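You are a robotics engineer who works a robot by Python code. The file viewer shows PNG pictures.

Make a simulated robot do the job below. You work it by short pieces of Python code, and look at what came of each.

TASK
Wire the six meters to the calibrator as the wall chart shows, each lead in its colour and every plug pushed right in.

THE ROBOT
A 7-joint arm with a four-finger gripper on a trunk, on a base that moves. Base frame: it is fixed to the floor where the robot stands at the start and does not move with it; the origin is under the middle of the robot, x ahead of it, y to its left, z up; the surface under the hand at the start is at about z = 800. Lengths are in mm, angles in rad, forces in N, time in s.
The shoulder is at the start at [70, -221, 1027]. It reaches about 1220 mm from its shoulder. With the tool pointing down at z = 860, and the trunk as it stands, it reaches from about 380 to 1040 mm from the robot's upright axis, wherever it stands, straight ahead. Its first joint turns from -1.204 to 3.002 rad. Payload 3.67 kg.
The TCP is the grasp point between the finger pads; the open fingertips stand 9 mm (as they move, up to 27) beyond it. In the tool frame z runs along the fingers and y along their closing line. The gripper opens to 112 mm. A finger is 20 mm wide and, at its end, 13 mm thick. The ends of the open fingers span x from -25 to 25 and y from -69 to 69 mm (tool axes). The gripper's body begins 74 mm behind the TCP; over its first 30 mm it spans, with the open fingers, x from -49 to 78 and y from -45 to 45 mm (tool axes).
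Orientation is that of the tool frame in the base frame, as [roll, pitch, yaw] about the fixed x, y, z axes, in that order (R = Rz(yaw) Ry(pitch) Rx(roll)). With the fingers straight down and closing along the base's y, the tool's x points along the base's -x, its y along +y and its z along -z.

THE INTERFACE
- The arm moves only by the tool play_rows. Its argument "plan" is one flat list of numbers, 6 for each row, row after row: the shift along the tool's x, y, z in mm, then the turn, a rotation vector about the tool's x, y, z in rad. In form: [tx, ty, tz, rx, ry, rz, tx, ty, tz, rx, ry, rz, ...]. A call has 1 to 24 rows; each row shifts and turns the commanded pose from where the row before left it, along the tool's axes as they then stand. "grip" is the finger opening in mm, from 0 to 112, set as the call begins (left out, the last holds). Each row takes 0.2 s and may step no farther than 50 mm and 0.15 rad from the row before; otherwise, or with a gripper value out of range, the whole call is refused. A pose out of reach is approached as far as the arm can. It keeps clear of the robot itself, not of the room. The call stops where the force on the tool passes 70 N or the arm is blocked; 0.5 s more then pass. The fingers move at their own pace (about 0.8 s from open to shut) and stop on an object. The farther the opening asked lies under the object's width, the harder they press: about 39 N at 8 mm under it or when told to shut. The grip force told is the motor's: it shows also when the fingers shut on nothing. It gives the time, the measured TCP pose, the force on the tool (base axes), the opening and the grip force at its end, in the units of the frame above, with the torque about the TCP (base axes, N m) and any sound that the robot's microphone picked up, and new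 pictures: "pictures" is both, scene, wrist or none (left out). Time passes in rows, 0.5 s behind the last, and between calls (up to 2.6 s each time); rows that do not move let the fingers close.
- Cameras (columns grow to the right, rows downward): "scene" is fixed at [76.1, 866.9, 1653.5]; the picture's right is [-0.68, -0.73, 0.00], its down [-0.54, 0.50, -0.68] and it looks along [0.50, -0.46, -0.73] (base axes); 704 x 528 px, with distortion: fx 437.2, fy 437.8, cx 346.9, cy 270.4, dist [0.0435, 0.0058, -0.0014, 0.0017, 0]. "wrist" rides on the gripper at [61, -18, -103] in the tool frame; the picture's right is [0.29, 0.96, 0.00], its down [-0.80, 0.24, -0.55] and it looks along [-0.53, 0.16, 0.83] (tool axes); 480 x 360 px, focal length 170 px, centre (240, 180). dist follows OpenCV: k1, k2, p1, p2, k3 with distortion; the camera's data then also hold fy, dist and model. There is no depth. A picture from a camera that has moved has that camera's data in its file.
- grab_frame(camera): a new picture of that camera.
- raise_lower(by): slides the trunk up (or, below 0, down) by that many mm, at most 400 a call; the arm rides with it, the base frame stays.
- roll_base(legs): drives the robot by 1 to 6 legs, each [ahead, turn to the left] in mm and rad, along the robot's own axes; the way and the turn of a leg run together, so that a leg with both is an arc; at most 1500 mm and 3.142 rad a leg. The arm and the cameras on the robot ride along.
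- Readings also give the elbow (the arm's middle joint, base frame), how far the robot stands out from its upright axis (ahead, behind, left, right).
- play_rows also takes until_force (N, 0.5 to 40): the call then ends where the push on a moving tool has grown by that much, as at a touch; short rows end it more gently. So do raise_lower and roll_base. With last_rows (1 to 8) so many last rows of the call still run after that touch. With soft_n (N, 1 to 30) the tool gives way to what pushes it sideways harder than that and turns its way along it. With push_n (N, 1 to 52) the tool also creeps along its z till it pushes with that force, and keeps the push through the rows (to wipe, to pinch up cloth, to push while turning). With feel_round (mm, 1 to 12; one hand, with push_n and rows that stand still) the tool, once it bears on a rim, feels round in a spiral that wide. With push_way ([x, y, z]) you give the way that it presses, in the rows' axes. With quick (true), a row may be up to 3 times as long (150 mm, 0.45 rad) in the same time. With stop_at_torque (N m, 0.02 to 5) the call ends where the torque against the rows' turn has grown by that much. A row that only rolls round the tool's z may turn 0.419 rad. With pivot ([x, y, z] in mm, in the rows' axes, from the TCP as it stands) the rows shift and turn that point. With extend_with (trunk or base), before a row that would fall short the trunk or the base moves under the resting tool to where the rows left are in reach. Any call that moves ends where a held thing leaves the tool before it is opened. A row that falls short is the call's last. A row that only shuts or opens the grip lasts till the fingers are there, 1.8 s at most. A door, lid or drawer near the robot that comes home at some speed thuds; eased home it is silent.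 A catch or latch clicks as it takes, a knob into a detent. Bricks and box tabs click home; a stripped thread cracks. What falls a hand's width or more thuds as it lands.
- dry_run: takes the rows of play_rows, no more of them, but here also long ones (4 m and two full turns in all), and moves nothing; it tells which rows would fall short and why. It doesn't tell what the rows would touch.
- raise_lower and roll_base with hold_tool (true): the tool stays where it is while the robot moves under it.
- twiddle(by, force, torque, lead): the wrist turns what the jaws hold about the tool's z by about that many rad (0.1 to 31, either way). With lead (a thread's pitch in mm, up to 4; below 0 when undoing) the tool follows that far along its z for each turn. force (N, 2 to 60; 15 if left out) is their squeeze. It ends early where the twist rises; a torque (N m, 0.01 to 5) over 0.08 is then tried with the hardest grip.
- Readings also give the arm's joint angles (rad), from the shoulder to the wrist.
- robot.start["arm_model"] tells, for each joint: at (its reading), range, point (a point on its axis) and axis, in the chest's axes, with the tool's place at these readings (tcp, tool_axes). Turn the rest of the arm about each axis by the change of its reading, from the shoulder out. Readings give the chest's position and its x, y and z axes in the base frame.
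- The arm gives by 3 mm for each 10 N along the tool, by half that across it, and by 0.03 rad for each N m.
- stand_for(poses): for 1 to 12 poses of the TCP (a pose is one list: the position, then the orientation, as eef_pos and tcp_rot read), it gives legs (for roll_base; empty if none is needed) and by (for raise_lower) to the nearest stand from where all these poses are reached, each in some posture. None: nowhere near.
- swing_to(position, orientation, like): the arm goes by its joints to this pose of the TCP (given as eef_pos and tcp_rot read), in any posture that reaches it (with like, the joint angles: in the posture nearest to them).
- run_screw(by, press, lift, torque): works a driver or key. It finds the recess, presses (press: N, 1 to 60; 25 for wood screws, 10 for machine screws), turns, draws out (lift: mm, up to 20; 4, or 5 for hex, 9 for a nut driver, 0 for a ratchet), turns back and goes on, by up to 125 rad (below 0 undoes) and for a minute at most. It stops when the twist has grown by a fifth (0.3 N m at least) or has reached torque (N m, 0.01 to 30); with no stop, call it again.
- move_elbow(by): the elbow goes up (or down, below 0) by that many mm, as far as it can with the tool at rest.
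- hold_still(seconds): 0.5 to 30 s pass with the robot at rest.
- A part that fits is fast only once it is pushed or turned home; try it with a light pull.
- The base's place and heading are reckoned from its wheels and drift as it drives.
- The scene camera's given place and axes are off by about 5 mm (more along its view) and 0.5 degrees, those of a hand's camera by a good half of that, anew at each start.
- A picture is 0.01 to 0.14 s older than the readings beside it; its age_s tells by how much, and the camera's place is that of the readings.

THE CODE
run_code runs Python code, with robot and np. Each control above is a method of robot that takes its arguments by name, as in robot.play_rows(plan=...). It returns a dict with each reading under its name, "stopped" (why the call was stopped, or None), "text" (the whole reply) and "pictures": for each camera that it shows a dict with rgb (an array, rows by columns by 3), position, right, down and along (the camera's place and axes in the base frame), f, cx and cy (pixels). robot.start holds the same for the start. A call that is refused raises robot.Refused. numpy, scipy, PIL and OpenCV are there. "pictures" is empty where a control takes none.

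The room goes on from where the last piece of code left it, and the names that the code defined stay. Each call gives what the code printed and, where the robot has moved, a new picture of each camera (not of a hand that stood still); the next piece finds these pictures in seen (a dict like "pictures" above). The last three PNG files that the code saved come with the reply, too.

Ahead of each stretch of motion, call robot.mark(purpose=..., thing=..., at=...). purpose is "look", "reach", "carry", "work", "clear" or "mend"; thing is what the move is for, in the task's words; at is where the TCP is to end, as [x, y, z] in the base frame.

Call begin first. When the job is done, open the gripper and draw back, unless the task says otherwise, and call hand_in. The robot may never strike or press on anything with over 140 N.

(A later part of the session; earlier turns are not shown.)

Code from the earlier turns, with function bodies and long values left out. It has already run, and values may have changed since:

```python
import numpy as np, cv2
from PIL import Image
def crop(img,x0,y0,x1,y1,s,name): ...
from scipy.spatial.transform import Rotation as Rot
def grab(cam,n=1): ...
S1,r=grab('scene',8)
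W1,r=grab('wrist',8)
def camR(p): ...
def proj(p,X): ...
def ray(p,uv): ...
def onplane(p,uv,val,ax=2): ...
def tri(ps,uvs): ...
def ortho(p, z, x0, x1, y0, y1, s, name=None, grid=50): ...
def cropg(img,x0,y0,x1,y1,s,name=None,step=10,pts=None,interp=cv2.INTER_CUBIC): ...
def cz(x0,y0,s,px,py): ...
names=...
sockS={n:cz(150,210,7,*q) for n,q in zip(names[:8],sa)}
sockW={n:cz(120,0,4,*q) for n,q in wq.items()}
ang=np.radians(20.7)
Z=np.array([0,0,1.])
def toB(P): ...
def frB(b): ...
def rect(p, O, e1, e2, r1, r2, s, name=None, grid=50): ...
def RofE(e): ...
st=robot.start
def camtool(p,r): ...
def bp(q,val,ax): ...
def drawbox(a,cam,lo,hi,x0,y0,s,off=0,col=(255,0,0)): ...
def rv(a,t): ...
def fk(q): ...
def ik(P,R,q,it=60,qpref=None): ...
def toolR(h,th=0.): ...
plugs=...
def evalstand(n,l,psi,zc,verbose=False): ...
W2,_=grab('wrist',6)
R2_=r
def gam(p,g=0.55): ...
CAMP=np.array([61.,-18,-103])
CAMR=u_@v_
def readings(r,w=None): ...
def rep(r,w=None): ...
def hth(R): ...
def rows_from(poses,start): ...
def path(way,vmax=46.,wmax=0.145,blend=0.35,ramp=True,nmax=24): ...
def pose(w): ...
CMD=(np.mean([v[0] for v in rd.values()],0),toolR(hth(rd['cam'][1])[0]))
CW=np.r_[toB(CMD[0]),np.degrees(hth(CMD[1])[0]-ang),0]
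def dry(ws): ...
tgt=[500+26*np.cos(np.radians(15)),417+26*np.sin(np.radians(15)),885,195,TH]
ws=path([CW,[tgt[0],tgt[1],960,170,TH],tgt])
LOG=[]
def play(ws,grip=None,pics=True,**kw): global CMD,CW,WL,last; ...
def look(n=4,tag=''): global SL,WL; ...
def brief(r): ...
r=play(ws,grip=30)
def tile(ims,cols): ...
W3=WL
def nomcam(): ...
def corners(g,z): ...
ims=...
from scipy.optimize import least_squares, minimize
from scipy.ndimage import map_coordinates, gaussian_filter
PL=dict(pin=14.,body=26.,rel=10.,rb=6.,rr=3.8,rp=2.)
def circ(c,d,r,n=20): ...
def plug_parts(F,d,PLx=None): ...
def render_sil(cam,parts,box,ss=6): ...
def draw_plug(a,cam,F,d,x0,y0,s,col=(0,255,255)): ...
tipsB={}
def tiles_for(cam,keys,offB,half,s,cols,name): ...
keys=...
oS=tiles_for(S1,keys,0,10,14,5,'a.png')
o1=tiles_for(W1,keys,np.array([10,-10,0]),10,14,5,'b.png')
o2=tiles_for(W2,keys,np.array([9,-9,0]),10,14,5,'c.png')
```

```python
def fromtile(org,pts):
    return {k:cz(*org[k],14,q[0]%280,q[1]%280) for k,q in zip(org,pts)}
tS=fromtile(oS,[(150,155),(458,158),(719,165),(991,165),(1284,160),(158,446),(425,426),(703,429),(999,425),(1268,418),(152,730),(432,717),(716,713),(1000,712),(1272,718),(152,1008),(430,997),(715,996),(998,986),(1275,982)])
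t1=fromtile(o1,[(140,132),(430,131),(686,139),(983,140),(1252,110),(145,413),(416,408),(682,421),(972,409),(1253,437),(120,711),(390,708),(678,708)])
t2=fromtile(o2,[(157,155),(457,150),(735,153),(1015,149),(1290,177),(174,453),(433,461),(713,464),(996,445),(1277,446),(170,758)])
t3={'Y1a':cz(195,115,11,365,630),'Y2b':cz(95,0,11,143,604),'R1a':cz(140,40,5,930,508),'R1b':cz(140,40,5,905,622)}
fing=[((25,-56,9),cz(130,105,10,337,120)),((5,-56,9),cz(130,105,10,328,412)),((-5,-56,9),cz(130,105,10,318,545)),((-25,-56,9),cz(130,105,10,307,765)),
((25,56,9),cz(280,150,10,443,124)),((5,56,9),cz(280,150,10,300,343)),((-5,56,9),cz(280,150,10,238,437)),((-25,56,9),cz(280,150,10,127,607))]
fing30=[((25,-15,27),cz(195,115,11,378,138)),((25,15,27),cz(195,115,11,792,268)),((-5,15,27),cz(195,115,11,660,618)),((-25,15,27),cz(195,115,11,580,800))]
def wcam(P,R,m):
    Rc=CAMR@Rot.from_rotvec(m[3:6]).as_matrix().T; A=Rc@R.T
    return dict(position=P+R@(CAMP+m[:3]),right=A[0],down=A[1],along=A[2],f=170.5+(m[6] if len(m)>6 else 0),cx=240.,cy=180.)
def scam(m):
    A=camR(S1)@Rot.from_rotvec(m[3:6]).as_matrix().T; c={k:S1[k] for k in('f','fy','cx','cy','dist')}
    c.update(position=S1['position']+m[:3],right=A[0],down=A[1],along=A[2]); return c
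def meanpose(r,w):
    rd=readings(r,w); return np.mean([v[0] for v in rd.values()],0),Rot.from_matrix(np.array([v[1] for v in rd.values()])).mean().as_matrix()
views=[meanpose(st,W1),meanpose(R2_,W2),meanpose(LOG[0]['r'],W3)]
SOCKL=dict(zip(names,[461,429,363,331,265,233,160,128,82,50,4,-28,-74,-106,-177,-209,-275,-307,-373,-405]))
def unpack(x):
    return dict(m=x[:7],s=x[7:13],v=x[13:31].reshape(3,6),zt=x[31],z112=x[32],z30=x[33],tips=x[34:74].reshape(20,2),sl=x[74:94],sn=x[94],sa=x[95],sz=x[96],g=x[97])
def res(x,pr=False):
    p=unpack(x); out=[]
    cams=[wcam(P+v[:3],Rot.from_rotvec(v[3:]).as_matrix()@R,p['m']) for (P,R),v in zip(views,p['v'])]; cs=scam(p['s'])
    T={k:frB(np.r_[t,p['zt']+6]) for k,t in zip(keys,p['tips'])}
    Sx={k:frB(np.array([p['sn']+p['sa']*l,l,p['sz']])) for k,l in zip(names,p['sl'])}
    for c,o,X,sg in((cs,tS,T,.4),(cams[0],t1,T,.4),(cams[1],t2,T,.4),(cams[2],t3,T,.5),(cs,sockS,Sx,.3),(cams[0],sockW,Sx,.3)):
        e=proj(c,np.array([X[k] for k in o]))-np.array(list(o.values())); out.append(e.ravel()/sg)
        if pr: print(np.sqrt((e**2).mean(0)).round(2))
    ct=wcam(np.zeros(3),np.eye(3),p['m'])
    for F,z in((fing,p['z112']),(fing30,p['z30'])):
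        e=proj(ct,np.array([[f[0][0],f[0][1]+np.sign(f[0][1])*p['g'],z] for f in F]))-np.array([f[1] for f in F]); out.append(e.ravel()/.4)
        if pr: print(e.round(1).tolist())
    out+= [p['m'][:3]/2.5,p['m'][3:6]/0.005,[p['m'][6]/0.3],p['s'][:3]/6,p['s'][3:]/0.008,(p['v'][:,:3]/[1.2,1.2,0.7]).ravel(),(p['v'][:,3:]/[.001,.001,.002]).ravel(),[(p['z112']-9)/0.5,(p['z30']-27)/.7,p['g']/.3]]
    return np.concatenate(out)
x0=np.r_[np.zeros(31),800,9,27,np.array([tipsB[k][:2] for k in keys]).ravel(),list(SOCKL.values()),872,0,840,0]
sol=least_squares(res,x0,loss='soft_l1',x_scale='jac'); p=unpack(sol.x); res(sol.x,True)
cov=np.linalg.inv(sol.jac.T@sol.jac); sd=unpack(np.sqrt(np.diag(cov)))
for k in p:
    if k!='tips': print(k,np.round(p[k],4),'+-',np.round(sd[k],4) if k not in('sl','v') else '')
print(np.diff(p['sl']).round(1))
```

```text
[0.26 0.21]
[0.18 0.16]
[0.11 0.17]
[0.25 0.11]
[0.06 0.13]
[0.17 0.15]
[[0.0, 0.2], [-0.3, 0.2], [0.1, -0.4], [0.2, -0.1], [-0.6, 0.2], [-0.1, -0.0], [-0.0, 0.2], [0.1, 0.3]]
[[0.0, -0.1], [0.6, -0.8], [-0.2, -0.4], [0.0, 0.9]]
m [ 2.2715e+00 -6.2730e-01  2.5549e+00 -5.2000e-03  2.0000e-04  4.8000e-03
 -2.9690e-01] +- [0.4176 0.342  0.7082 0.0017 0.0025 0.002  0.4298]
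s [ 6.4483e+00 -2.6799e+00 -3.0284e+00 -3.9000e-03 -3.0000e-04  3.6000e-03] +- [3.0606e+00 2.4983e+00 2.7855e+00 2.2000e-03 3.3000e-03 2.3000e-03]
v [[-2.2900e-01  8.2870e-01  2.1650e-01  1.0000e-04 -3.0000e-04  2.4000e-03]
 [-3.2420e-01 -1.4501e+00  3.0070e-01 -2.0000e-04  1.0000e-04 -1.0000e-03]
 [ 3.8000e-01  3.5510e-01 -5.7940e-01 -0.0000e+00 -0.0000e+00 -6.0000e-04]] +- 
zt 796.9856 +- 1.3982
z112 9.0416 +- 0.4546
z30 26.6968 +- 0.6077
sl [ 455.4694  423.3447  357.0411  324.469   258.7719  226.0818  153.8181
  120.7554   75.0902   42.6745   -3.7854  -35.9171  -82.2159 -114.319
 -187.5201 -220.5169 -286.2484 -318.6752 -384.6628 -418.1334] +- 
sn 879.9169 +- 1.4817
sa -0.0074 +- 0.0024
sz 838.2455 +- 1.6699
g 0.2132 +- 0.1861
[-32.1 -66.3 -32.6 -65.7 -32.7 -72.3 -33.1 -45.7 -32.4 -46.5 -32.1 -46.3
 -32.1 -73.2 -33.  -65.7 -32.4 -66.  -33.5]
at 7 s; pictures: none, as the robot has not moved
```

```python
CAL=p; MW=p['m'].copy(); SC=scam(p['s']); ZT=p['zt']
def curpose(i=-1):
    L=LOG[i]; rd=readings(L['r'],L['W'])
    P=np.mean([v[0] for v in rd.values()],0); R=Rot.from_matrix(np.array([v[1] for v in rd.values()])).mean().as_matrix()
    return P,R
def wc(i=-1,PR=None):
    P,R=PR if PR is not None else curpose(i); c=wcam(P,R,MW); c['rgb']=LOG[i]['W']['rgb']; c['rgbf']=LOG[i]['W']['rgbf']; return c
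def dirB(h,pit=0.): 
    h=np.radians(h)+ang; pit=np.radians(pit); return np.array([np.cos(h)*np.cos(pit),np.sin(h)*np.cos(pit),np.sin(pit)])
def green(img):
    f=img.astype(np.float32); return (f[...,1]-f[...,0])/(f[...,1]+f[...,0]+20)
FM=np.ones((360,480),np.uint8)
for poly in([(211,121),(230,124),(212,192),(205,260),(140,260),(180,140)],[(265,137),(285,140),(340,260),(245,260),(246,186)]):
    cv2.fillPoly(FM,[np.array(poly,np.int32)],0)
def fit_plug(cam,x0,dims=False,mask=None,search=True,zfree=False,verbose=True):
    """x0=(n,l,heading) of the centre of the body's front face"""
    img=cam['rgbf']; F0=frB([x0[0],x0[1],ZT+PL['rb']])
    u=proj(cam,np.vstack(plug_parts(F0,dirB(x0[2])))); pad=14 if search else 6
    box=(max(0,int(u[:,0].min())-pad),max(0,int(u[:,1].min())-pad),min(img.shape[1],int(u[:,0].max())+pad),min(img.shape[0],int(u[:,1].max())+pad))
    sub=img[box[1]:box[3],box[0]:box[2]]; g=green(sub); M=np.ones_like(g) if mask is None else mask[box[1]:box[3],box[0]:box[2]].astype(np.float32)
    bg=np.percentile(g[M>0],70)
    def model(x):
        L=dict(PL)
        if dims: L.update(pin=x[3],body=x[4],rel=x[5],rb=x[6],rr=x[7])
        F=frB([x[0],x[1],ZT+L['rb']]); d=dirB(x[2]); parts=plug_parts(F,d,L)
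        e=F-d*(L['body']+L['rel']); parts.append(np.r_[circ(e,d,2.),circ(e-d*7,d,2.)])
        m=render_sil(cam,parts,box); b=np.maximum(np.maximum(m[0],m[1]),m[3]); pn=np.clip(m[2]-b,0,1)
        return gaussian_filter(b,0.9),gaussian_filter(pn,0.8)
    lum=sub.mean(2); lbg=np.median(lum[M>0]); hi=np.clip((sub.min(2)-lbg)/100,0,1)
    x=np.array(list(x0)+([PL[k] for k in('pin','body','rel','rb','rr')] if dims else []),float)
    if search:
        b,pn=model(x); tpl=b+pn; ys,xs=np.nonzero(tpl>.02); sl=(slice(max(ys.min()-3,0),ys.max()+4),slice(max(xs.min()-3,0),xs.max()+4))
        a=np.clip((bg-g)/bg,0,1)*M; c=cv2.matchTemplate(a.astype(np.float32),(tpl[sl]-0.3*(cv2.dilate((tpl>.3).astype(np.uint8),np.ones((7,7),np.uint8))[sl])).astype(np.float32),cv2.TM_CCORR)
        j,i=np.unravel_index(c.argmax(),c.shape); sh=np.array([i-sl[1].start,j-sl[0].start])
        C=F0-dirB(x0[2])*13; dB=toB(onplane(cam,proj(cam,C)+sh,C[2])[0]-C); x[:2]+=dB[:2]
    for it in range(2):
        b,pn=model(x); w=cv2.dilate(((b+pn)>.3).astype(np.uint8),np.ones((7,7),np.uint8))*M
        fg=np.median(g[(b>.9)&(M>0)]) if ((b>.9)&(M>0)).any() else np.percentile(g[(b>.5)&(M>0)],30)
        if fg<-0.2:
            q=(sub[...,1]-sub[...,0]); a=np.clip((np.percentile(q[M>0],60)-q)/(np.percentile(q[M>0],60)-np.percentile(q[(b>.7)&(M>0)],60)),0,1.)
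        else: a=np.clip((bg-g)/(bg-fg),0,1.)
        def f(x):
            b,pn=model(x); return np.r_[((b+0.7*pn-a)*w).ravel(),0.5*((pn*0.8-hi)*w*(b<.3)).ravel()]
        def jac(x):
            J=[]
            for k in range(len(x)):
                e=np.zeros(len(x)); e[k]=0.8 if k==2 else 0.25; J.append((f(x+e)-f(x-e))/(2*e[k]))
            return np.array(J).T
        s=least_squares(f,x,jac=jac,max_nfev=12); x=s.x
    if verbose: print('plug',x.round(2),'rms',np.sqrt(2*s.cost/w.sum()).round(3))
    return x
def show_plug(cam,x,name=None,s=8,half=35):
    F=frB([x[0],x[1],ZT+PL['rb']]); d=dirB(x[2]); u=proj(cam,F-d*13); x0,y0=max(0,int(u[0])-half),max(0,int(u[1])-half)
    a=cropg(cam['rgb'],x0,y0,x0+2*half,y0+2*half,s); draw_plug(a,cam,F,d,x0,y0,s)
    if name: Image.fromarray(a).save(name)
    return a
c3=wc(); TB=dict(zip(keys,p['tips']))
def guess(k):
    h=np.radians(plugs[k][2]); return [TB[k][0]-14*np.cos(h),TB[k][1]-14*np.sin(h),plugs[k][2]]
xs={}
for k in('Y2b','Y2a','Y1a'): xs[k]=fit_plug(c3,guess(k),dims=True,mask=FM)
Image.fromarray(tile([show_plug(c3,xs[k],s=7,half=40) for k in xs],3)).save('a.png')
```

```text
plug [524.85 539.17  95.24  13.88  25.61  16.94   6.95   3.93] rms 0.108
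plug [564.83 543.03  94.43 227.15  25.58  14.74   6.83   3.91] rms 0.113
plug [483.07 412.5  194.33  13.39  25.55  30.33   7.74   4.12] rms 0.12
at 7 s; pictures: a.png
```

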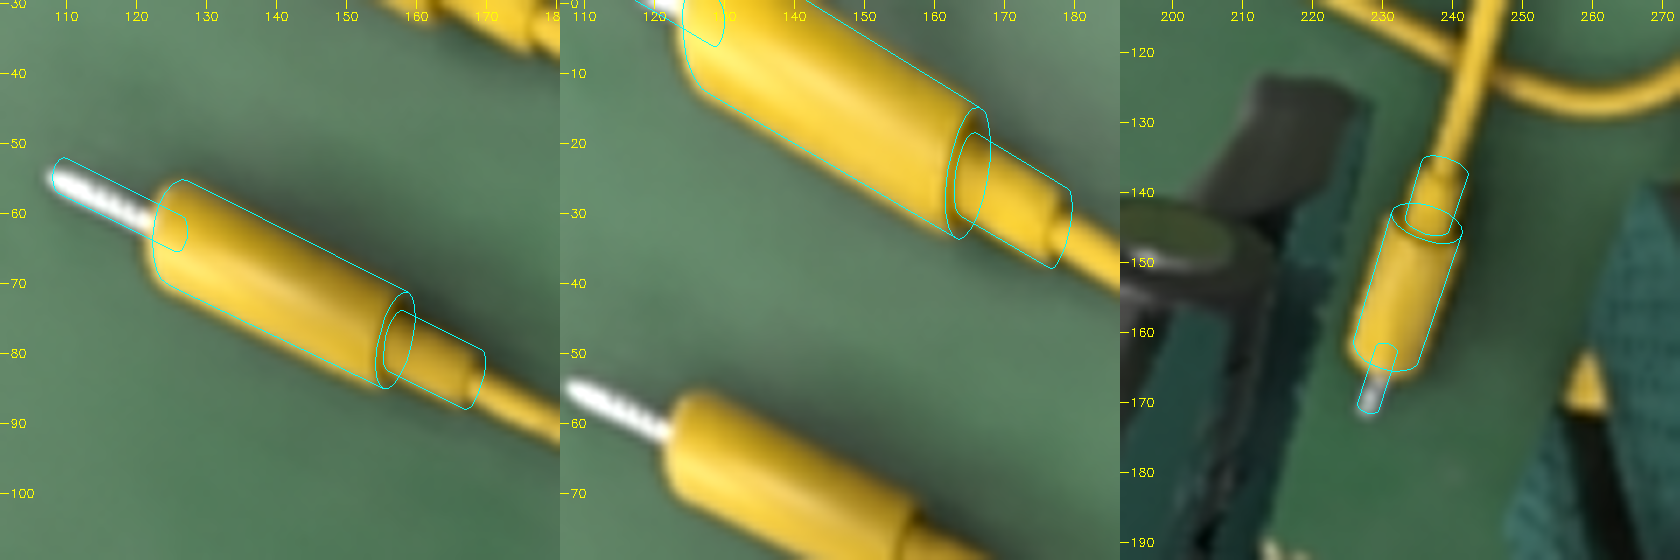

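```python
TH=5.5; SS=14.5; TIPZ=26.7
def grasp_target(x,th=None,s=None,zt=None):
    th=TH if th is None else th; s=SS if s is None else s
    t=np.radians(th); back=25*np.cos(t)+TIPZ*np.sin(t)+s; h=np.radians(x[2])
    return np.array([x[0]-back*np.cos(h),x[1]-back*np.sin(h),(zt or ZT)+25*np.sin(t)+TIPZ*np.cos(t),x[2],th])
def cur_w(PR=None):
    P,R=PR if PR is not None else curpose(); h,t=hth(R); h=np.degrees(h-ang); h+=360*np.round((CW[3]-h)/360)
    return np.r_[toB(P),h,np.degrees(t)]
x=fit_plug(c3,guess('Y1a'),mask=FM); off=CW-cur_w(); print('off',off.round(2))
g=grasp_target(x)+off; print(g.round(1))
robot.mark(purpose="reach",thing="yellow lead, first plug",at=[float(v) for v in frB(g[:3])])
r=play(path([CW,g+[0,0,22,0,0],g+[0,0,5,0,0]],vmax=25)); brief(r)
r=play([g+[0,0,2,0,0],g+[0,0,0,0,0],g+[0,0,-2,0,0],g+[0,0,-4,0,0]],until_force=2.0); brief(r)
look(4,'Y1a down'); rep(r,WL); print(cur_w().round(1))
c=wc(); x2=fit_plug(c,x,mask=FM); show_plug(c,x2,'a.png',s=9,half=55);
```

```text
plug [484.04 412.62 194.46] rms 0.276
off [-0.09  0.79  0.03  0.18 -0.02]
[524.6 423.9 826.  194.6   5.5]
{'clock': 8.6, 'wrist_force': [0.4, 0.6, 3.6], 'moment': [0.07, 0.02, 0.04], 'finger_gap': 30.0, 'gripper_force': 0.3, 'joint angles': [2.159, 0.161, 0.901, 1.754, -0.885, -1.012, -1.724], 'stopped': None} B [524.7 422.2 832.2]
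["joints allow a turn about the tool's z of: [2.793, -1.396]"]
STOPPED stopped in row 2: the force on the tool changed by as much as was asked; the commanded pose now lies on the row's line, as far along as the tool got
{'clock': 9.6, 'wrist_force': [0.9, -1.6, 1.6], 'moment': [0.04, -0.02, 0.03], 'finger_gap': 29.8, 'gripper_force': 0.0, 'joint angles': [2.159, 0.159, 0.901, 1.752, -0.883, -1.014, -1.726], 'stopped': "stopped in row 2: the force on the tool changed by as much as was asked; the commanded pose now lies on the row's line, as far along as the tool got"} B [525.6 423.5 832.8]
["joints allow a turn about the tool's z of: [2.793, -1.396]", "stopped in row 2: the force on the tool changed by as much as was asked; the commanded pose now lies on the row's line, as far along as the tool got"]
  eef dP(tool) [ -0.1   0.6 -10.8] dR [-0.8  0.7 -2.1]
  fk dP(tool) [-0.4 -0.  -9.9] dR [-0.6 -0.3 -2. ]
  cam dP(tool) [ -0.9  -1.3 -10.1] dR [ 0.2  1.  -4.5]
[525.  424.2 832.3 194.8   5.5]
plug [483.43 413.39 193.79] rms 0.265
at 10 s; pictures: scene, wrist, a.png
```

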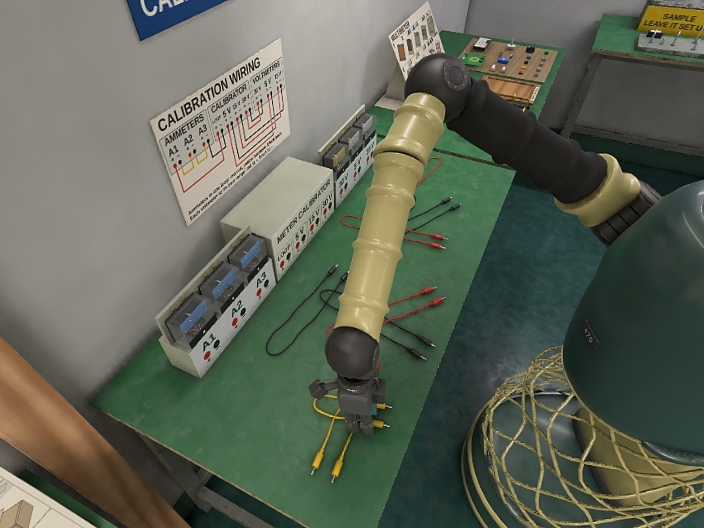

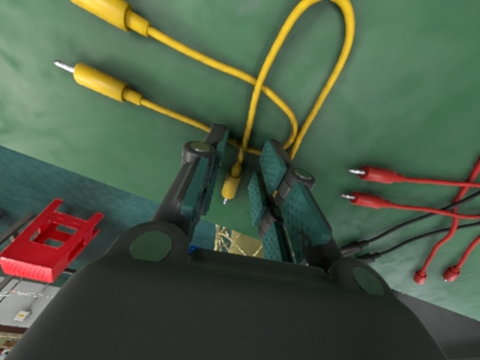

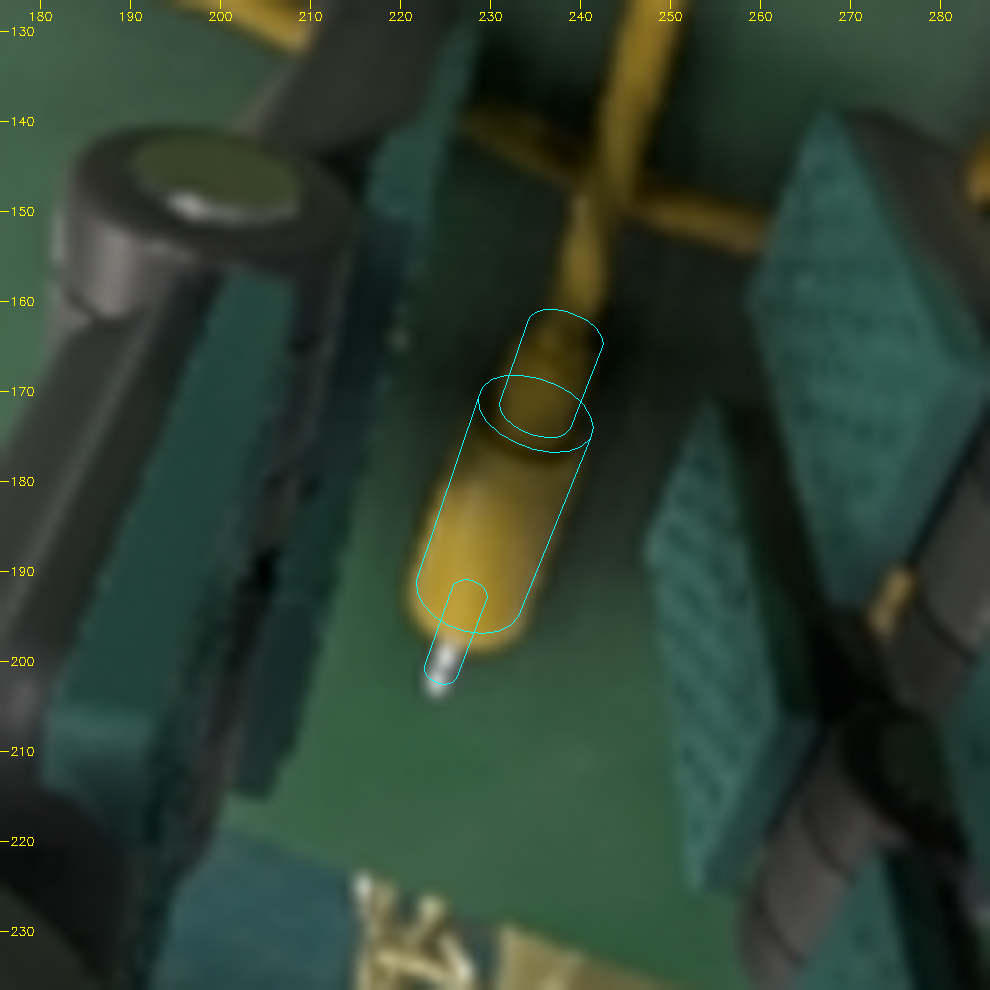

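```python
def resync(z=None):
    """after a stop: the command lies on the row's line, as far as the tool got"""
    global CW,CMD
    CW=CW.copy(); CW[2]=z if z is not None else toB(last['eef_pos'])[2]; CMD=pose(CW)
resync(832.3)
def fw(w,d,dz=0.,dl=0.):
    h=np.radians(w[3]); return np.array(w,float)+[d*np.cos(h)-dl*np.sin(h),d*np.sin(h)+dl*np.cos(h),dz,0,0]
robot.mark(purpose="mend",thing="yellow lead, first plug",at=[float(v) for v in frB([g[0],g[1],829])])
a=CW.copy()
r=play([fw(a,2,3),fw(a,12,4),fw(a,20,3),fw(a,21,0)]); brief(r)
a=CW.copy()
r=play([fw(a,0,-2),fw(a,0,-4),fw(a,0,-6),fw(a,0,-8)],until_force=2.0); brief(r)
look(4,'table touch'); rep(r,WL); print(cur_w().round(1))
cropg(gam(WL,.7),180,100,300,220,8,'a.png');
```

```text
{'clock': 10.8, 'wrist_force': [0.6, -0.1, -0.5], 'moment': [0.0, 0.0, -0.06], 'finger_gap': 29.8, 'gripper_force': 0.0, 'joint angles': [2.176, 0.152, 0.901, 1.794, -0.881, -0.99, -1.693], 'stopped': None} B [505.6 417.5 832.2]
["joints allow a turn about the tool's z of: [2.618, -1.396]"]
STOPPED stopped in row 3: the force on the tool changed by as much as was asked; the commanded pose now lies on the row's line, as far along as the tool got
{'clock': 12.0, 'wrist_force': [-0.4, -0.6, -0.1], 'moment': [0.02, 0.03, 0.0], 'finger_gap': 29.9, 'gripper_force': 0.3, 'joint angles': [2.175, 0.148, 0.899, 1.794, -0.883, -0.986, -1.693], 'stopped': "stopped in row 3: the force on the tool changed by as much as was asked; the commanded pose now lies on the row's line, as far along as the tool got"} B [504.2 419.1 829.7]
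["joints allow a turn about the tool's z of: [2.618, -1.396]", "stopped in row 3: the force on the tool changed by as much as was asked; the commanded pose now lies on the row's line, as far along as the tool got"]
  eef dP(tool) [-0.4 -0.6 -5.4] dR [-0.8  0.7 -2.1]
  fk dP(tool) [-0.3 -0.5 -4.5] dR [-1.2 -0.4 -3.8]
  cam dP(tool) [-1.6 -1.2 -5. ] dR [ 1.1 -0.4 -6.1]
[503.7 419.2 829.3 194.9   5.5]
at 12 s; pictures: scene, wrist, a.png
```

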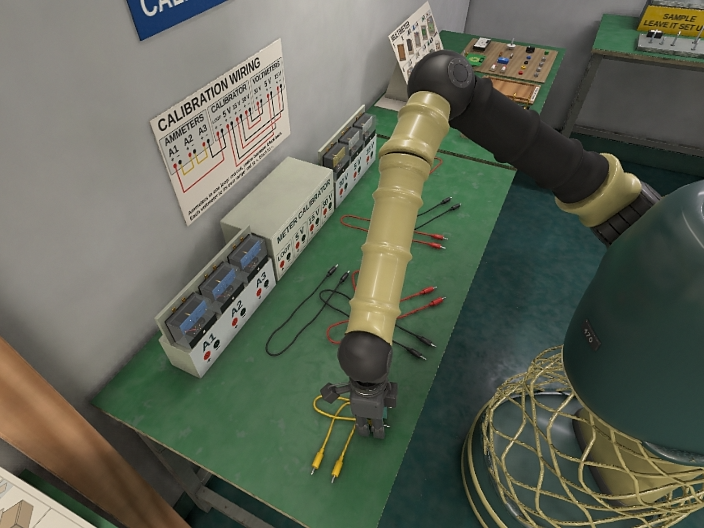

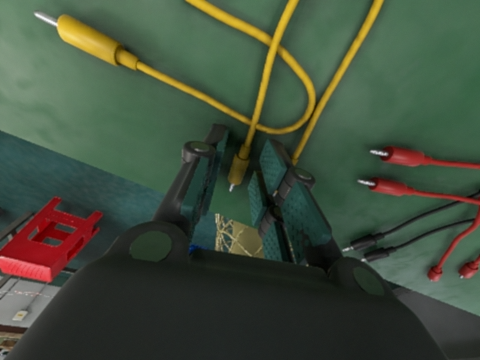

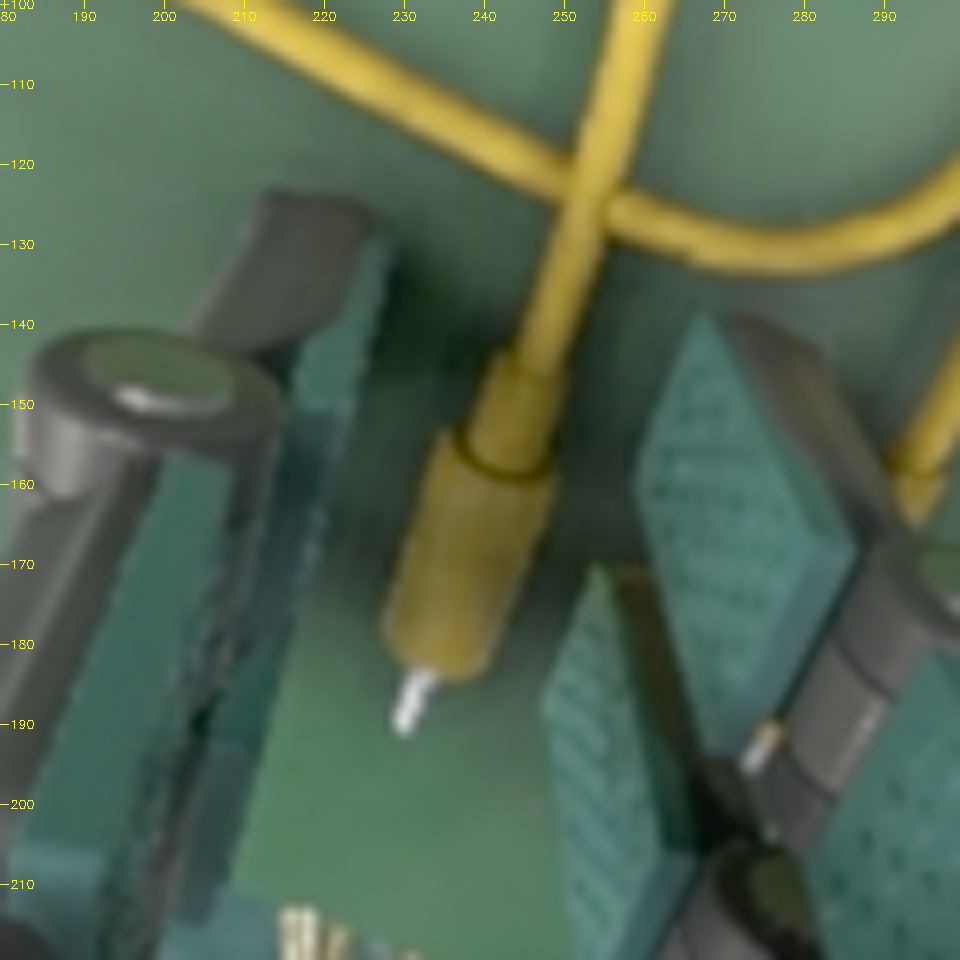

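```python
resync(829.2)
def res2(x): return np.r_[res(x),(x[31]-x[33]*-1*0-(829.1-25*np.sin(np.radians(5.5))-x[33]*np.cos(np.radians(5.5))))/0.4]
sol=least_squares(res2,sol.x,loss='soft_l1',x_scale='jac'); p=unpack(sol.x); res(sol.x,True)
for k in('m','s','zt','z30','sn','sa','sz','sl'): print(k,np.round(p[k],4))
CAL=p; MW=p['m'].copy(); SC=scam(p['s']); ZT=p['zt']; TB=dict(zip(keys,p['tips'])); TIPZ=p['z30']; PL.update(rel=9.5,rr=3.7)
c=wc(); x2=fit_plug(c,x,mask=FM); a1=show_plug(c,x2,None,s=8,half=40)
c_=wc(0); x3=fit_plug(c_,x,mask=FM); a2=show_plug(c_,x3,None,s=8,half=40)
Image.fromarray(tile([a1,a2],2)).save('a.png')
off=CW-cur_w(); print(off.round(2), grasp_target(x2)+off, CW)
```

```text
[0.26 0.2 ]
[0.18 0.16]
[0.1  0.18]
[0.21 0.13]
[0.06 0.13]
[0.17 0.15]
[[0.1, 0.3], [-0.3, 0.2], [0.1, -0.4], [0.3, -0.1], [-0.7, 0.2], [-0.2, -0.0], [-0.1, 0.1], [0.1, 0.2]]
[[-0.0, -0.2], [0.5, -0.9], [-0.1, -0.7], [0.1, 0.5]]
m [ 2.4022e+00 -6.8710e-01  2.1648e+00 -5.5000e-03  2.0000e-04  4.8000e-03
 -3.4940e-01]
s [ 7.9157e+00 -3.7804e+00 -4.1487e+00 -4.2000e-03 -6.0000e-04  3.3000e-03]
zt 799.5237
z30 27.0545
sn 878.7829
sa -0.0073
sz 840.7462
sl [ 454.8775  422.8701  356.8249  324.3745  258.9224  226.3625  154.3592
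  121.4173   75.9607   43.6662   -2.6218  -34.6357  -80.8142 -112.8003
 -185.7272 -218.5993 -284.0803 -316.3834 -382.1119 -415.4498]
plug [485.24 413.67 194.59] rms 0.258
plug [485.41 413.23 194.48] rms 0.272
[ 0.5  -0.66 -0.1  -0.23 -0.  ] [526.36535591 423.58824478 828.74630191 194.35618313   5.49827627] [504.24194751 418.57593407 829.2        194.6437109    5.48173368]
at 12 s; pictures: a.png
```

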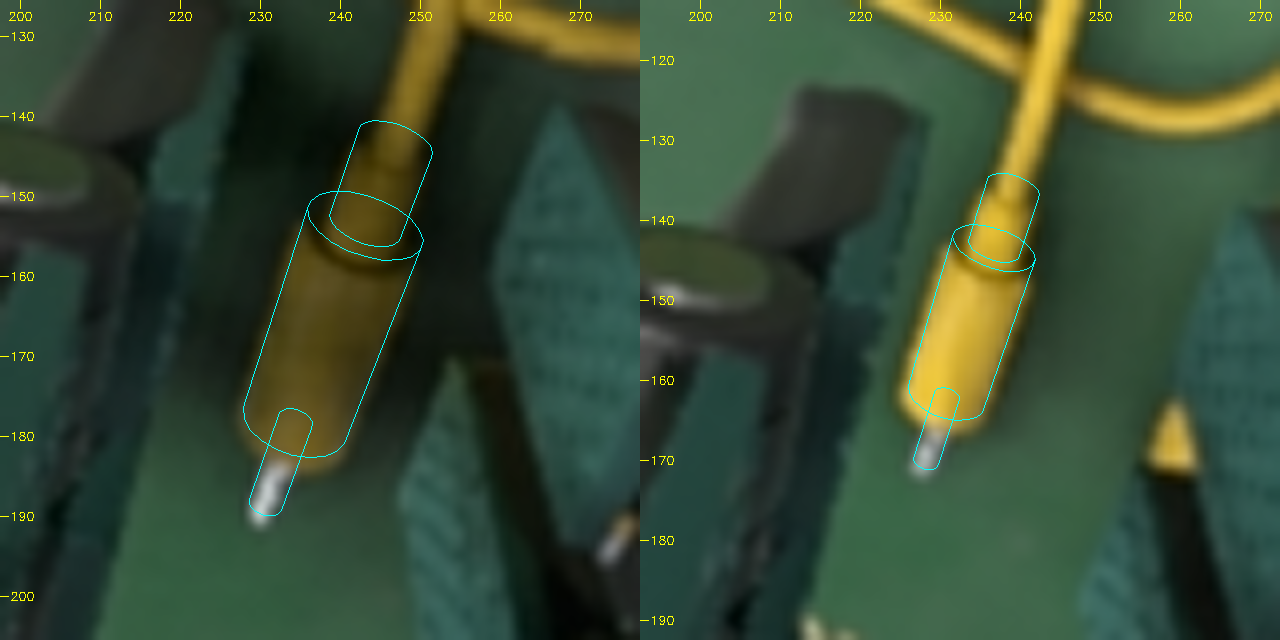

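```python
def ycc(f):
    y=f@np.array([.299,.587,.114]); return np.stack([y,0.35*(f[...,0]-y),0.25*(f[...,2]-y)],-1)
def nconv(I,m,s):
    m=m.astype(np.float32); den=gaussian_filter(m,s)+1e-3*gaussian_filter(m,3*s)+1e-12
    return np.stack([(gaussian_filter(I[...,k]*m,s)+1e-3*gaussian_filter(I[...,k]*m,3*s))/den for k in range(I.shape[-1])],-1)
def refine(cam,fun,x,steps,mask=None,iters=4,prior=None):
    """fun(x)->(F,d,L)"""
    img=cam['rgbf']; x=np.array(x,float); steps=np.array(steps,float)
    F,d,L=fun(x); u=proj(cam,np.vstack(plug_parts(F,d,L))); pad=12
    box=(max(0,int(u[:,0].min())-pad),max(0,int(u[:,1].min())-pad),min(img.shape[1],int(u[:,0].max())+pad),min(img.shape[0],int(u[:,1].max())+pad))
    I=ycc(img[box[1]:box[3],box[0]:box[2]]); M=np.ones(I.shape[:2],bool) if mask is None else mask[box[1]:box[3],box[0]:box[2]]>0
    def model(x,cable=False):
        F,d,L=fun(x); parts=plug_parts(F,d,L); e=F-d*(L['body']+L['rel']); parts.append(np.r_[circ(e,d,1.9),circ(e-d*25,d,1.9)])
        m=render_sil(cam,parts,box); b=np.maximum(np.maximum(m[0],m[1]),m[3]); pn=np.clip(m[2]-b,0,1)
        if cable: return b,pn,np.maximum(m[0],m[1])
        return gaussian_filter(b,0.75),gaussian_filter(pn,0.75)
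    K=lambda n:cv2.getStructuringElement(cv2.MORPH_ELLIPSE,(n,n))
    for it in range(iters):
        b,pn,core=model(x,True); al=((b+pn)>.5).astype(np.uint8)
        bg=nconv(I,(cv2.dilate(al,K(5))==0)&M,1.2); inner=(cv2.erode((b>.5).astype(np.uint8),K(3))>0)&M
        fg=nconv(I,inner,1.0); pm=(pn>.6)&M
        pc=I[pm].mean(0)*[1.1,0,0] if pm.sum()>1 else np.array([180,0,0.])
        w=(cv2.dilate(((core+pn)>.5).astype(np.uint8),K(5))>0)&M
        sc=1/(np.linalg.norm(fg-bg,axis=-1)+25); sc=np.where(cv2.dilate((pn>.5).astype(np.uint8),K(5))>0,1/(np.linalg.norm(pc-bg,axis=-1)+40),sc)
        def f(x):
            b,pn=model(x); J=bg+b[...,None]*(fg-bg)+pn[...,None]*(pc-bg); e=((J-I)*sc[...,None])[w].ravel()
            return e if prior is None else np.r_[e,prior(x)]
        for k in range(2):
            e=f(x); J=np.array([(f(x+s)-f(x-s))/2 for s in np.diag(steps)]).T
            dx=-np.linalg.solve(J.T@J+1e-3*np.eye(len(x)),J.T@e); x=x+np.clip(dx,-4,4)*steps
    return x,float(np.sqrt((f(x)**2).mean()))
def fit2(cam,x0,mask=FM,search=True):
    x=fit_plug(cam,x0,mask=mask,verbose=False) if search else x0
    x,e=refine(cam,lambda x:(frB([x[0],x[1],ZT+PL['rb']]),dirB(x[2]),PL),x,[.25,.25,.8],mask); print('plug',x.round(2),round(e,3)); return x
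def fd(x):
    L=dict(PL); L.update(pin=x[3],body=x[4],rel=x[5],rb=x[6],rr=x[7],rp=x[8]); return frB([x[0],x[1],ZT+L['rb']]),dirB(x[2]),L
for i,k in((0,'Y2b'),(1,'Y2b'),(2,'Y2b')):
    c_=wc(i); xx=fit_plug(c_,guess(k),mask=FM,verbose=False)
    print(refine(c_,fd,list(xx)+[14,26,9,6,3.7,2],[.25,.25,.8]+[.25]*6,FM,6))
```

```text
(array([525.16314238, 538.88532403,  95.12985322,  13.88178185,
        23.8311425 ,  10.86742494,   5.84257577,   3.21282514,
         1.11023962]), 0.030840420014800078)
(array([524.83563693, 539.80925461,  95.91312454,  13.65445641,
        25.04161899,   9.36849226,   5.92397539,   3.43869516,
         0.99183143]), 0.03998848904036138)
(array([524.72710882, 539.47924158,  95.6581344 ,  14.06950142,
        25.40475408,   8.62707727,   5.94340256,   3.43656884,
         0.85106652]), 0.039911696360739754)
at 12 s; pictures: none, as the robot has not moved
```

```python
PL.update(pin=14,body=25.5,rel=8.5,rb=6,rr=3.5,rp=1.4)
c=wc(2); x2=fit2(c,x2,search=False); a1=show_plug(c,x2,None,s=8,half=40)
c_=wc(0); x3=fit2(c_,x3,search=False); a2=show_plug(c_,x3,None,s=8,half=40)
SS=14.0
g=grasp_target(x2)+off; g[2]=828.7; g[3:]=CW[3:]; print(g)
a=CW.copy()
r=play([a+(g-a)*t for t in(.15,.45,.75,1.)]); brief(r)
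look(4,'Y1a ready'); c=wc(); x4=fit2(c,x2,search=False); a3=show_plug(c,x4,None,s=8,half=40); print(cur_w().round(1),grasp_target(x4).round(1))
Image.fromarray(tile([a1,a2,a3],3)).save('a.png')
```

```text
plug [483.33 413.25 194.53] 0.044
plug [483.15 412.9  194.54] 0.044
[523.98097072 423.00170802 828.7        194.6437109    5.48173368]
{'clock': 13.1, 'wrist_force': [-1.8, -0.4, 2.7], 'moment': [0.01, 0.0, -0.01], 'finger_gap': 29.5, 'gripper_force': 0.1, 'joint angles': [2.161, 0.155, 0.894, 1.756, -0.878, -1.004, -1.728], 'stopped': None} B [523.3 422.3 829.8]
["joints allow a turn about the tool's z of: [2.618, -1.396]"]
plug [482.62 413.62 194.74] 0.048
[523.1 423.3 829.6 194.8   5.6] [522.7 424.2 828.8 194.7   5.5]
at 13 s; pictures: scene, wrist, a.png
```

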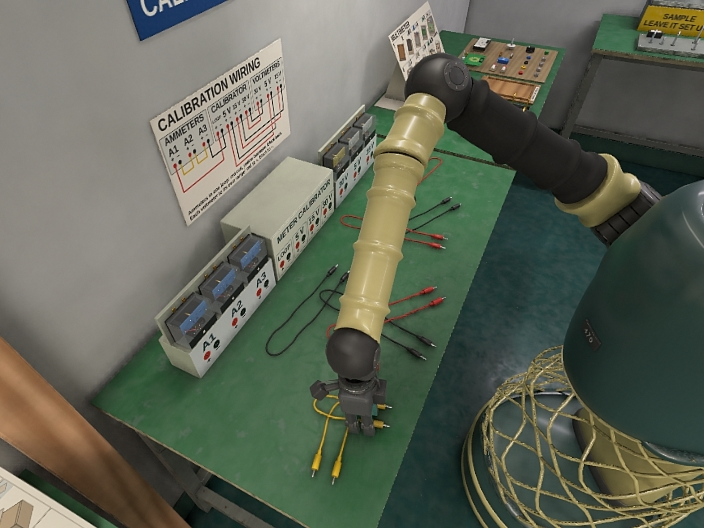

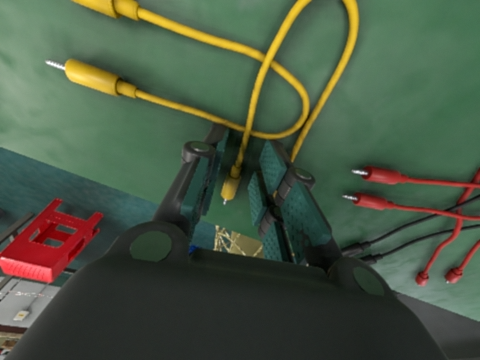

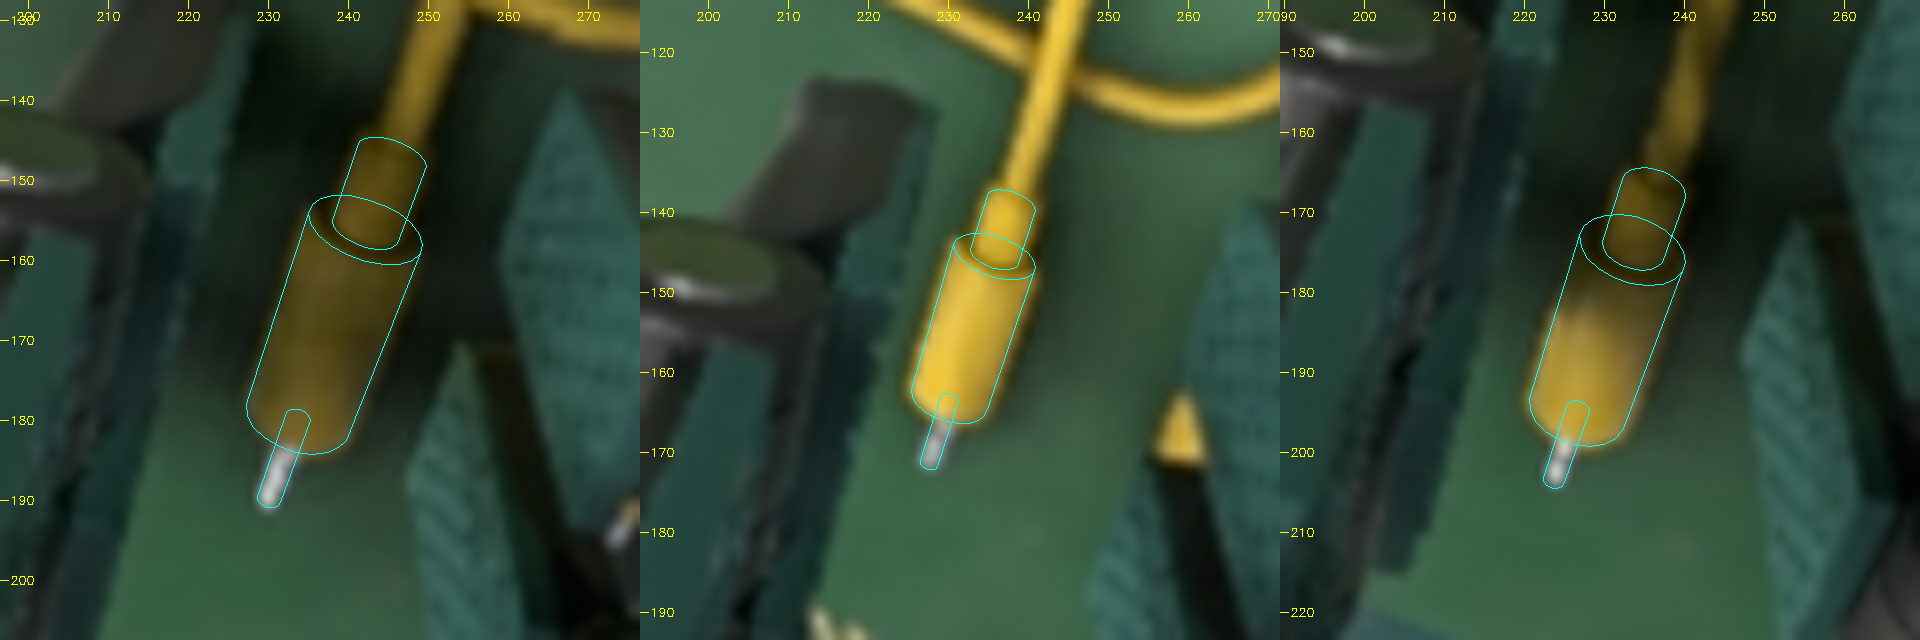

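```python
r=play([CW],grip=3); brief(r)
look(4,'Y1a closed'); print(cur_w().round(1))
cropg(gam(WL,.7),180,110,300,230,8,'a.png');
cropg(gam(SL,.7),330,390,410,460,10,'b.png');
```

```text
{'clock': 13.9, 'wrist_force': [-0.8, -0.5, 3.8], 'moment': [-0.05, 0.03, 0.02], 'finger_gap': 12.4, 'gripper_force': 34.6, 'joint angles': [2.161, 0.154, 0.894, 1.754, -0.878, -1.004, -1.73], 'stopped': None} B [524.4 422.4 827.9]
['mean force: [-0.59, -0.75, 3.28]', "joints allow a turn about the tool's z of: [2.618, -1.396]"]
[523.9 423.4 828.4 194.9   5.5]
at 14 s; pictures: scene, wrist, a.png, b.png
```

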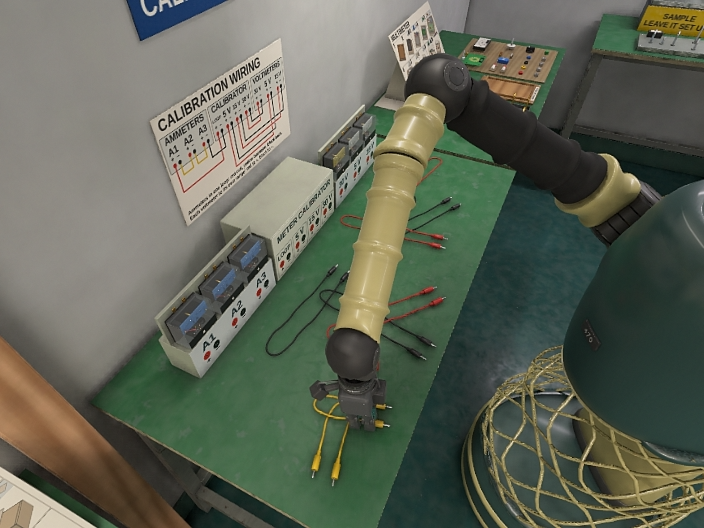

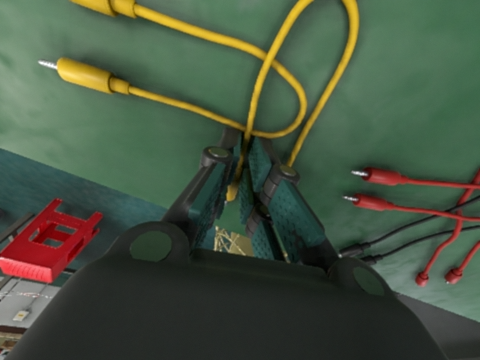

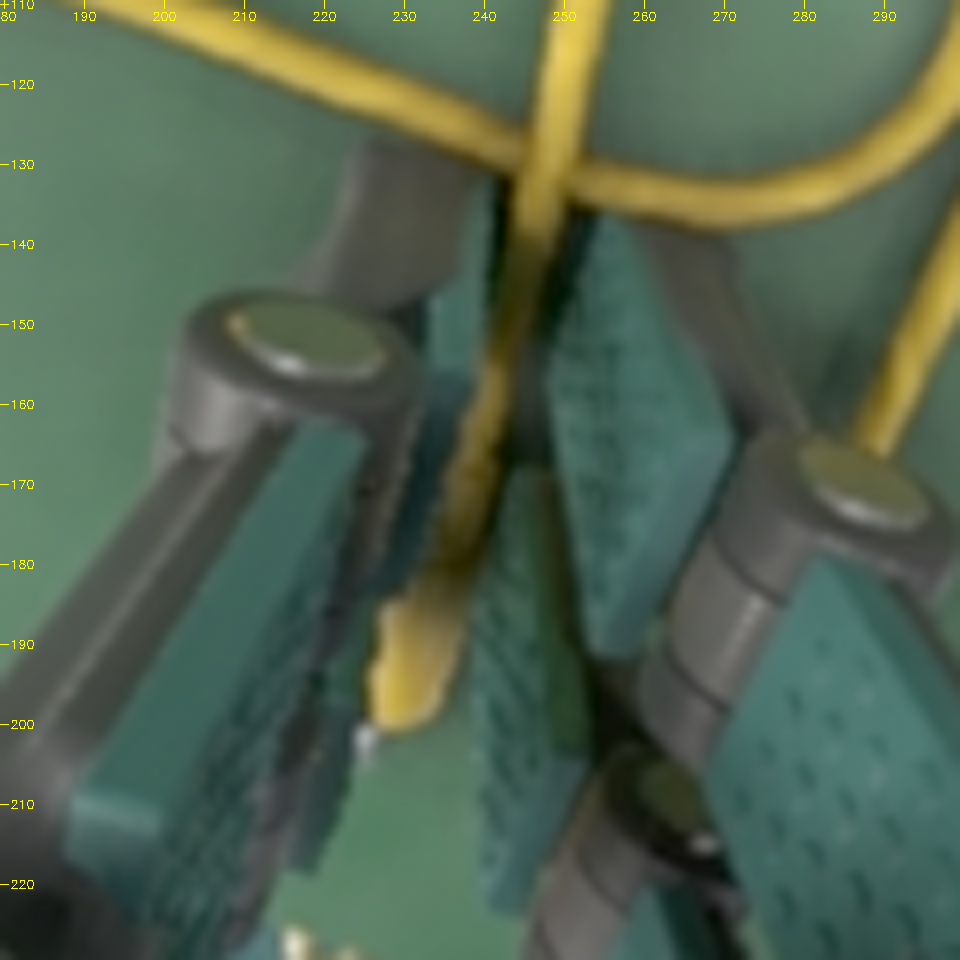

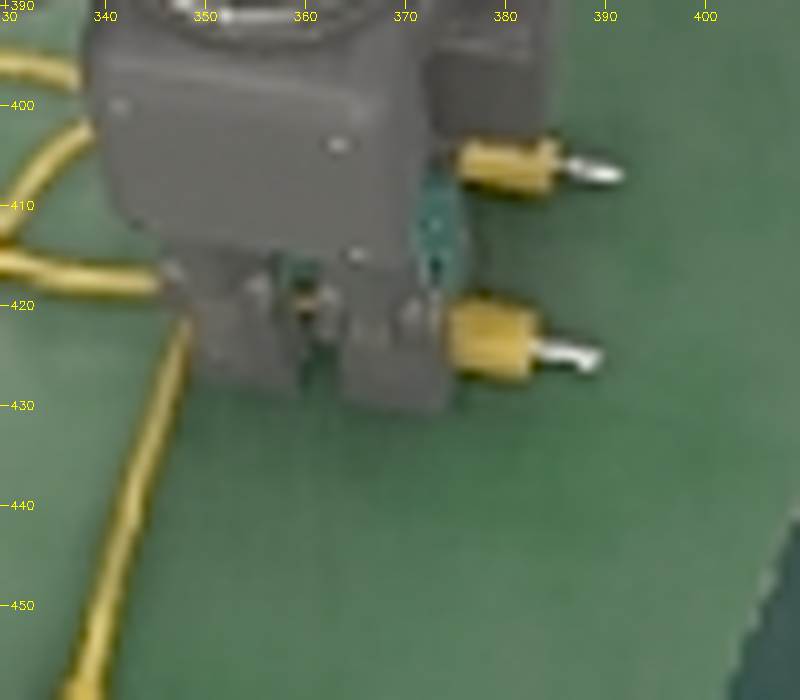

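```python
def smooth_xyz(W):
    W=np.array(W,float); pts=[W[0]]
    for i in range(1,len(W)-1):
        la=np.linalg.norm(W[i-1]-W[i]); lb=np.linalg.norm(W[i+1]-W[i])
        ma=min(la*(0.8 if i==1 else .5),120); mb=min(lb*(0.8 if i==len(W)-2 else .5),120)
        a=W[i]+(W[i-1]-W[i])*ma/la; b=W[i]+(W[i+1]-W[i])*mb/lb
        for t in np.linspace(0,1,25): pts.append((1-t)**2*a+2*t*(1-t)*W[i]+t*t*b)
    pts.append(W[-1]); return np.array(pts)
def flow(via,end,start=None,vmax=42.,hold0=1,hold1=1,nmin=5):
    """smooth path from the commanded pose through via points (n,l,z) to end; the turn is spread over the way"""
    s0=CW if start is None else np.array(start,float); end=np.array(end,float)
    pts=smooth_xyz([s0[:3]]+list(via)+[end[:3]]); s=np.r_[0,np.cumsum(np.linalg.norm(np.diff(pts,axis=0),axis=1)+1e-9)]
    da=np.radians(np.hypot(end[3]-s0[3],end[4]-s0[4])); wm=0.1485
    n=max(nmin,int(np.ceil(s[-1]/vmax+2.2)),int(np.ceil(da/wm+0.8+hold0+hold1)))
    while n>24 and hold0+hold1>0 and int(np.ceil(da/wm+0.8))<=24 and s[-1]/vmax+2.2<=24:
        if hold1>=hold0: hold1-=1
        else: hold0-=1
        n-=1
    w=np.ones(n); w[0]=w[-1]=0.3; w[1]=w[-2]=0.65 if n>4 else 1
    ss=np.cumsum(w)/w.sum()*s[-1]; out=np.zeros((n,5))
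    for k in range(3): out[:,k]=np.interp(ss,s,pts[:,k])
    v=np.ones(n); v[:hold0]=0
    if hold1: v[-hold1:]=0
    v[hold0]=0.6; v[n-1-hold1]=0.6; u=np.cumsum(v)/v.sum()
    out[:,3:]=s0[3:]+u[:,None]*(end[3:]-s0[3:]); return out
SOCK={k:np.array([p['sn']+p['sa']*l,l,p['sz']-0.3]) for k,l in zip(names,p['sl'])}
HB=np.degrees(-p['sa'])   # heading of the panel's inward normal in my bench axes
def plug_in_tool(th,s):
    t=np.radians(th); Rg=toolR(0,t); F=np.array([25*np.cos(t)+TIPZ*np.sin(t)+s,0,-(25*np.sin(t)+TIPZ*np.cos(t))+PL['rb']])
    return Rg.T@F,Rg.T@np.array([1.,0,0])
def ins_target(S,Ft,dt,gap,lean,h=None):
    """tool pose that puts the pin's tip gap mm in front of socket S"""
    h=HB if h is None else h
    Rb=toolR(np.radians(h),np.radians(lean)); tip=Rb@(Ft+dt*PL['pin']); d=np.array([np.cos(np.radians(HB)),np.sin(np.radians(HB)),0])
    return np.r_[S-d*gap-tip,h,lean]
Ft,dt=plug_in_tool(5.5,14.3); print(Ft,dt,HB)
pre=ins_target(SOCK['A2+'],Ft,dt,14,6.2); print(pre)
ws=flow([[528,424,905],[740,375,905]],pre); print(ws.round(0)); print(dry(ws))
```

```text
[-39.34991974   0.          27.22297843] [-0.9953962   0.          0.09584575] 0.4183978824931821
[8.06120314e+02 3.56313322e+02 8.63089105e+02 4.18397882e-01
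 6.20000000e+00]
[[524. 423. 833. 190.   6.]
 [525. 423. 844. 181.   6.]
 [527. 423. 859. 173.   6.]
 [534. 422. 873. 165.   6.]
 [545. 420. 884. 156.   6.]
 [558. 417. 892. 148.   6.]
 [572. 414. 897. 139.   6.]
 [587. 410. 901. 131.   6.]
 [602. 407. 903. 123.   6.]
 [617. 403. 905. 114.   6.]
 [633. 400. 905. 106.   6.]
 [648. 396. 905.  98.   6.]
 [663. 393. 904.  89.   6.]
 [678. 389. 903.  81.   6.]
 [693. 386. 902.  72.   6.]
 [708. 382. 900.  64.   6.]
 [723. 378. 897.  56.   6.]
 [738. 375. 894.  47.   6.]
 [753. 371. 890.  39.   6.]
 [767. 367. 885.  31.   6.]
 [781. 363. 878.  22.   6.]
 [794. 360. 871.  14.   6.]
 [802. 357. 866.   5.   6.]
 [806. 356. 863.   0.   6.]]
every row is in reach
at 14 s; pictures: scene, wrist
```

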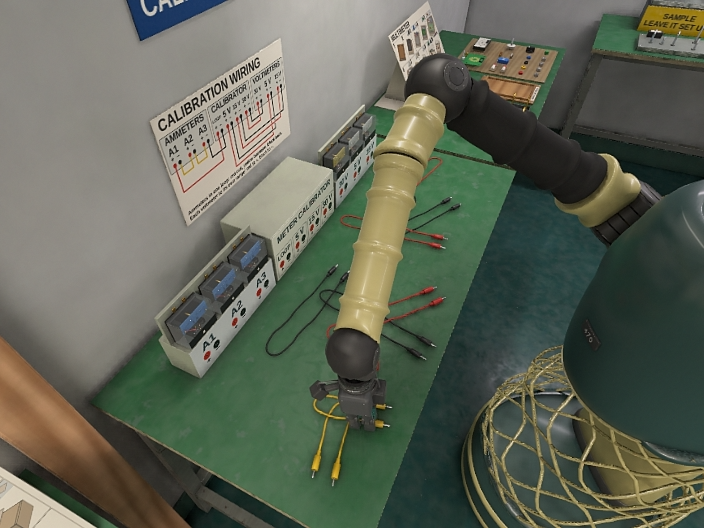

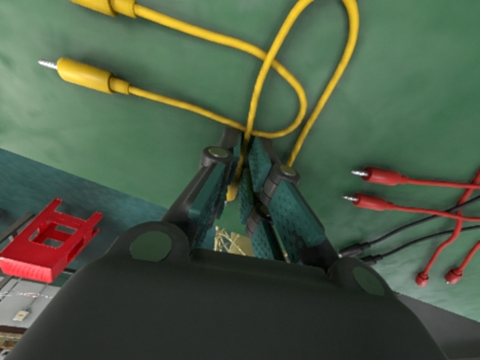

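```python
def mark(purpose,thing,w): robot.mark(purpose=purpose,thing=thing,at=[round(float(v),1) for v in frB(np.array(w[:3],float))])
mark("carry","yellow lead, first plug to A2 +",pre)
r=play(ws); brief(r); look(6,'Y1a pre'); rep(r,WL); print(cur_w().round(1))
c=wc(); pts=proj(c,frB(np.array([SOCK[k] for k in names[:8]])))
cropg(gam(WL,.7),100,100,400,300,5,'a.png',pts=pts);
cropg(gam(WL,.7),190,150,280,240,11,'b.png',pts=pts);
cropg(gam(SL,.7),190,250,330,390,8,'c.png');
```

```text
{'clock': 19.2, 'wrist_force': [-1.3, -0.1, -0.7], 'moment': [-0.01, 0.02, 0.02], 'finger_gap': 12.4, 'gripper_force': 34.8, 'joint angles': [2.34, -0.178, 0.07, 1.436, 0.002, -0.812, 0.681], 'stopped': None} B [806.4 354.2 864.4]
["joints allow a turn about the tool's z of: [0.698, -4.363]"]
  eef dP(tool) [-0.4 -2.1 -1.3] dR [ 5.8 -0.8 -7. ]
  fk dP(tool) [0.4 0.3 0.3] dR [ 4.8  1.8 -7.3]
  cam dP(tool) [ 0.7 -1.  -1. ] dR [ 4.4  1.9 -5.4]
[8.058e+02 3.554e+02 8.637e+02 8.000e-01 6.100e+00]
at 19 s; pictures: scene, wrist, a.png, b.png, c.png
```

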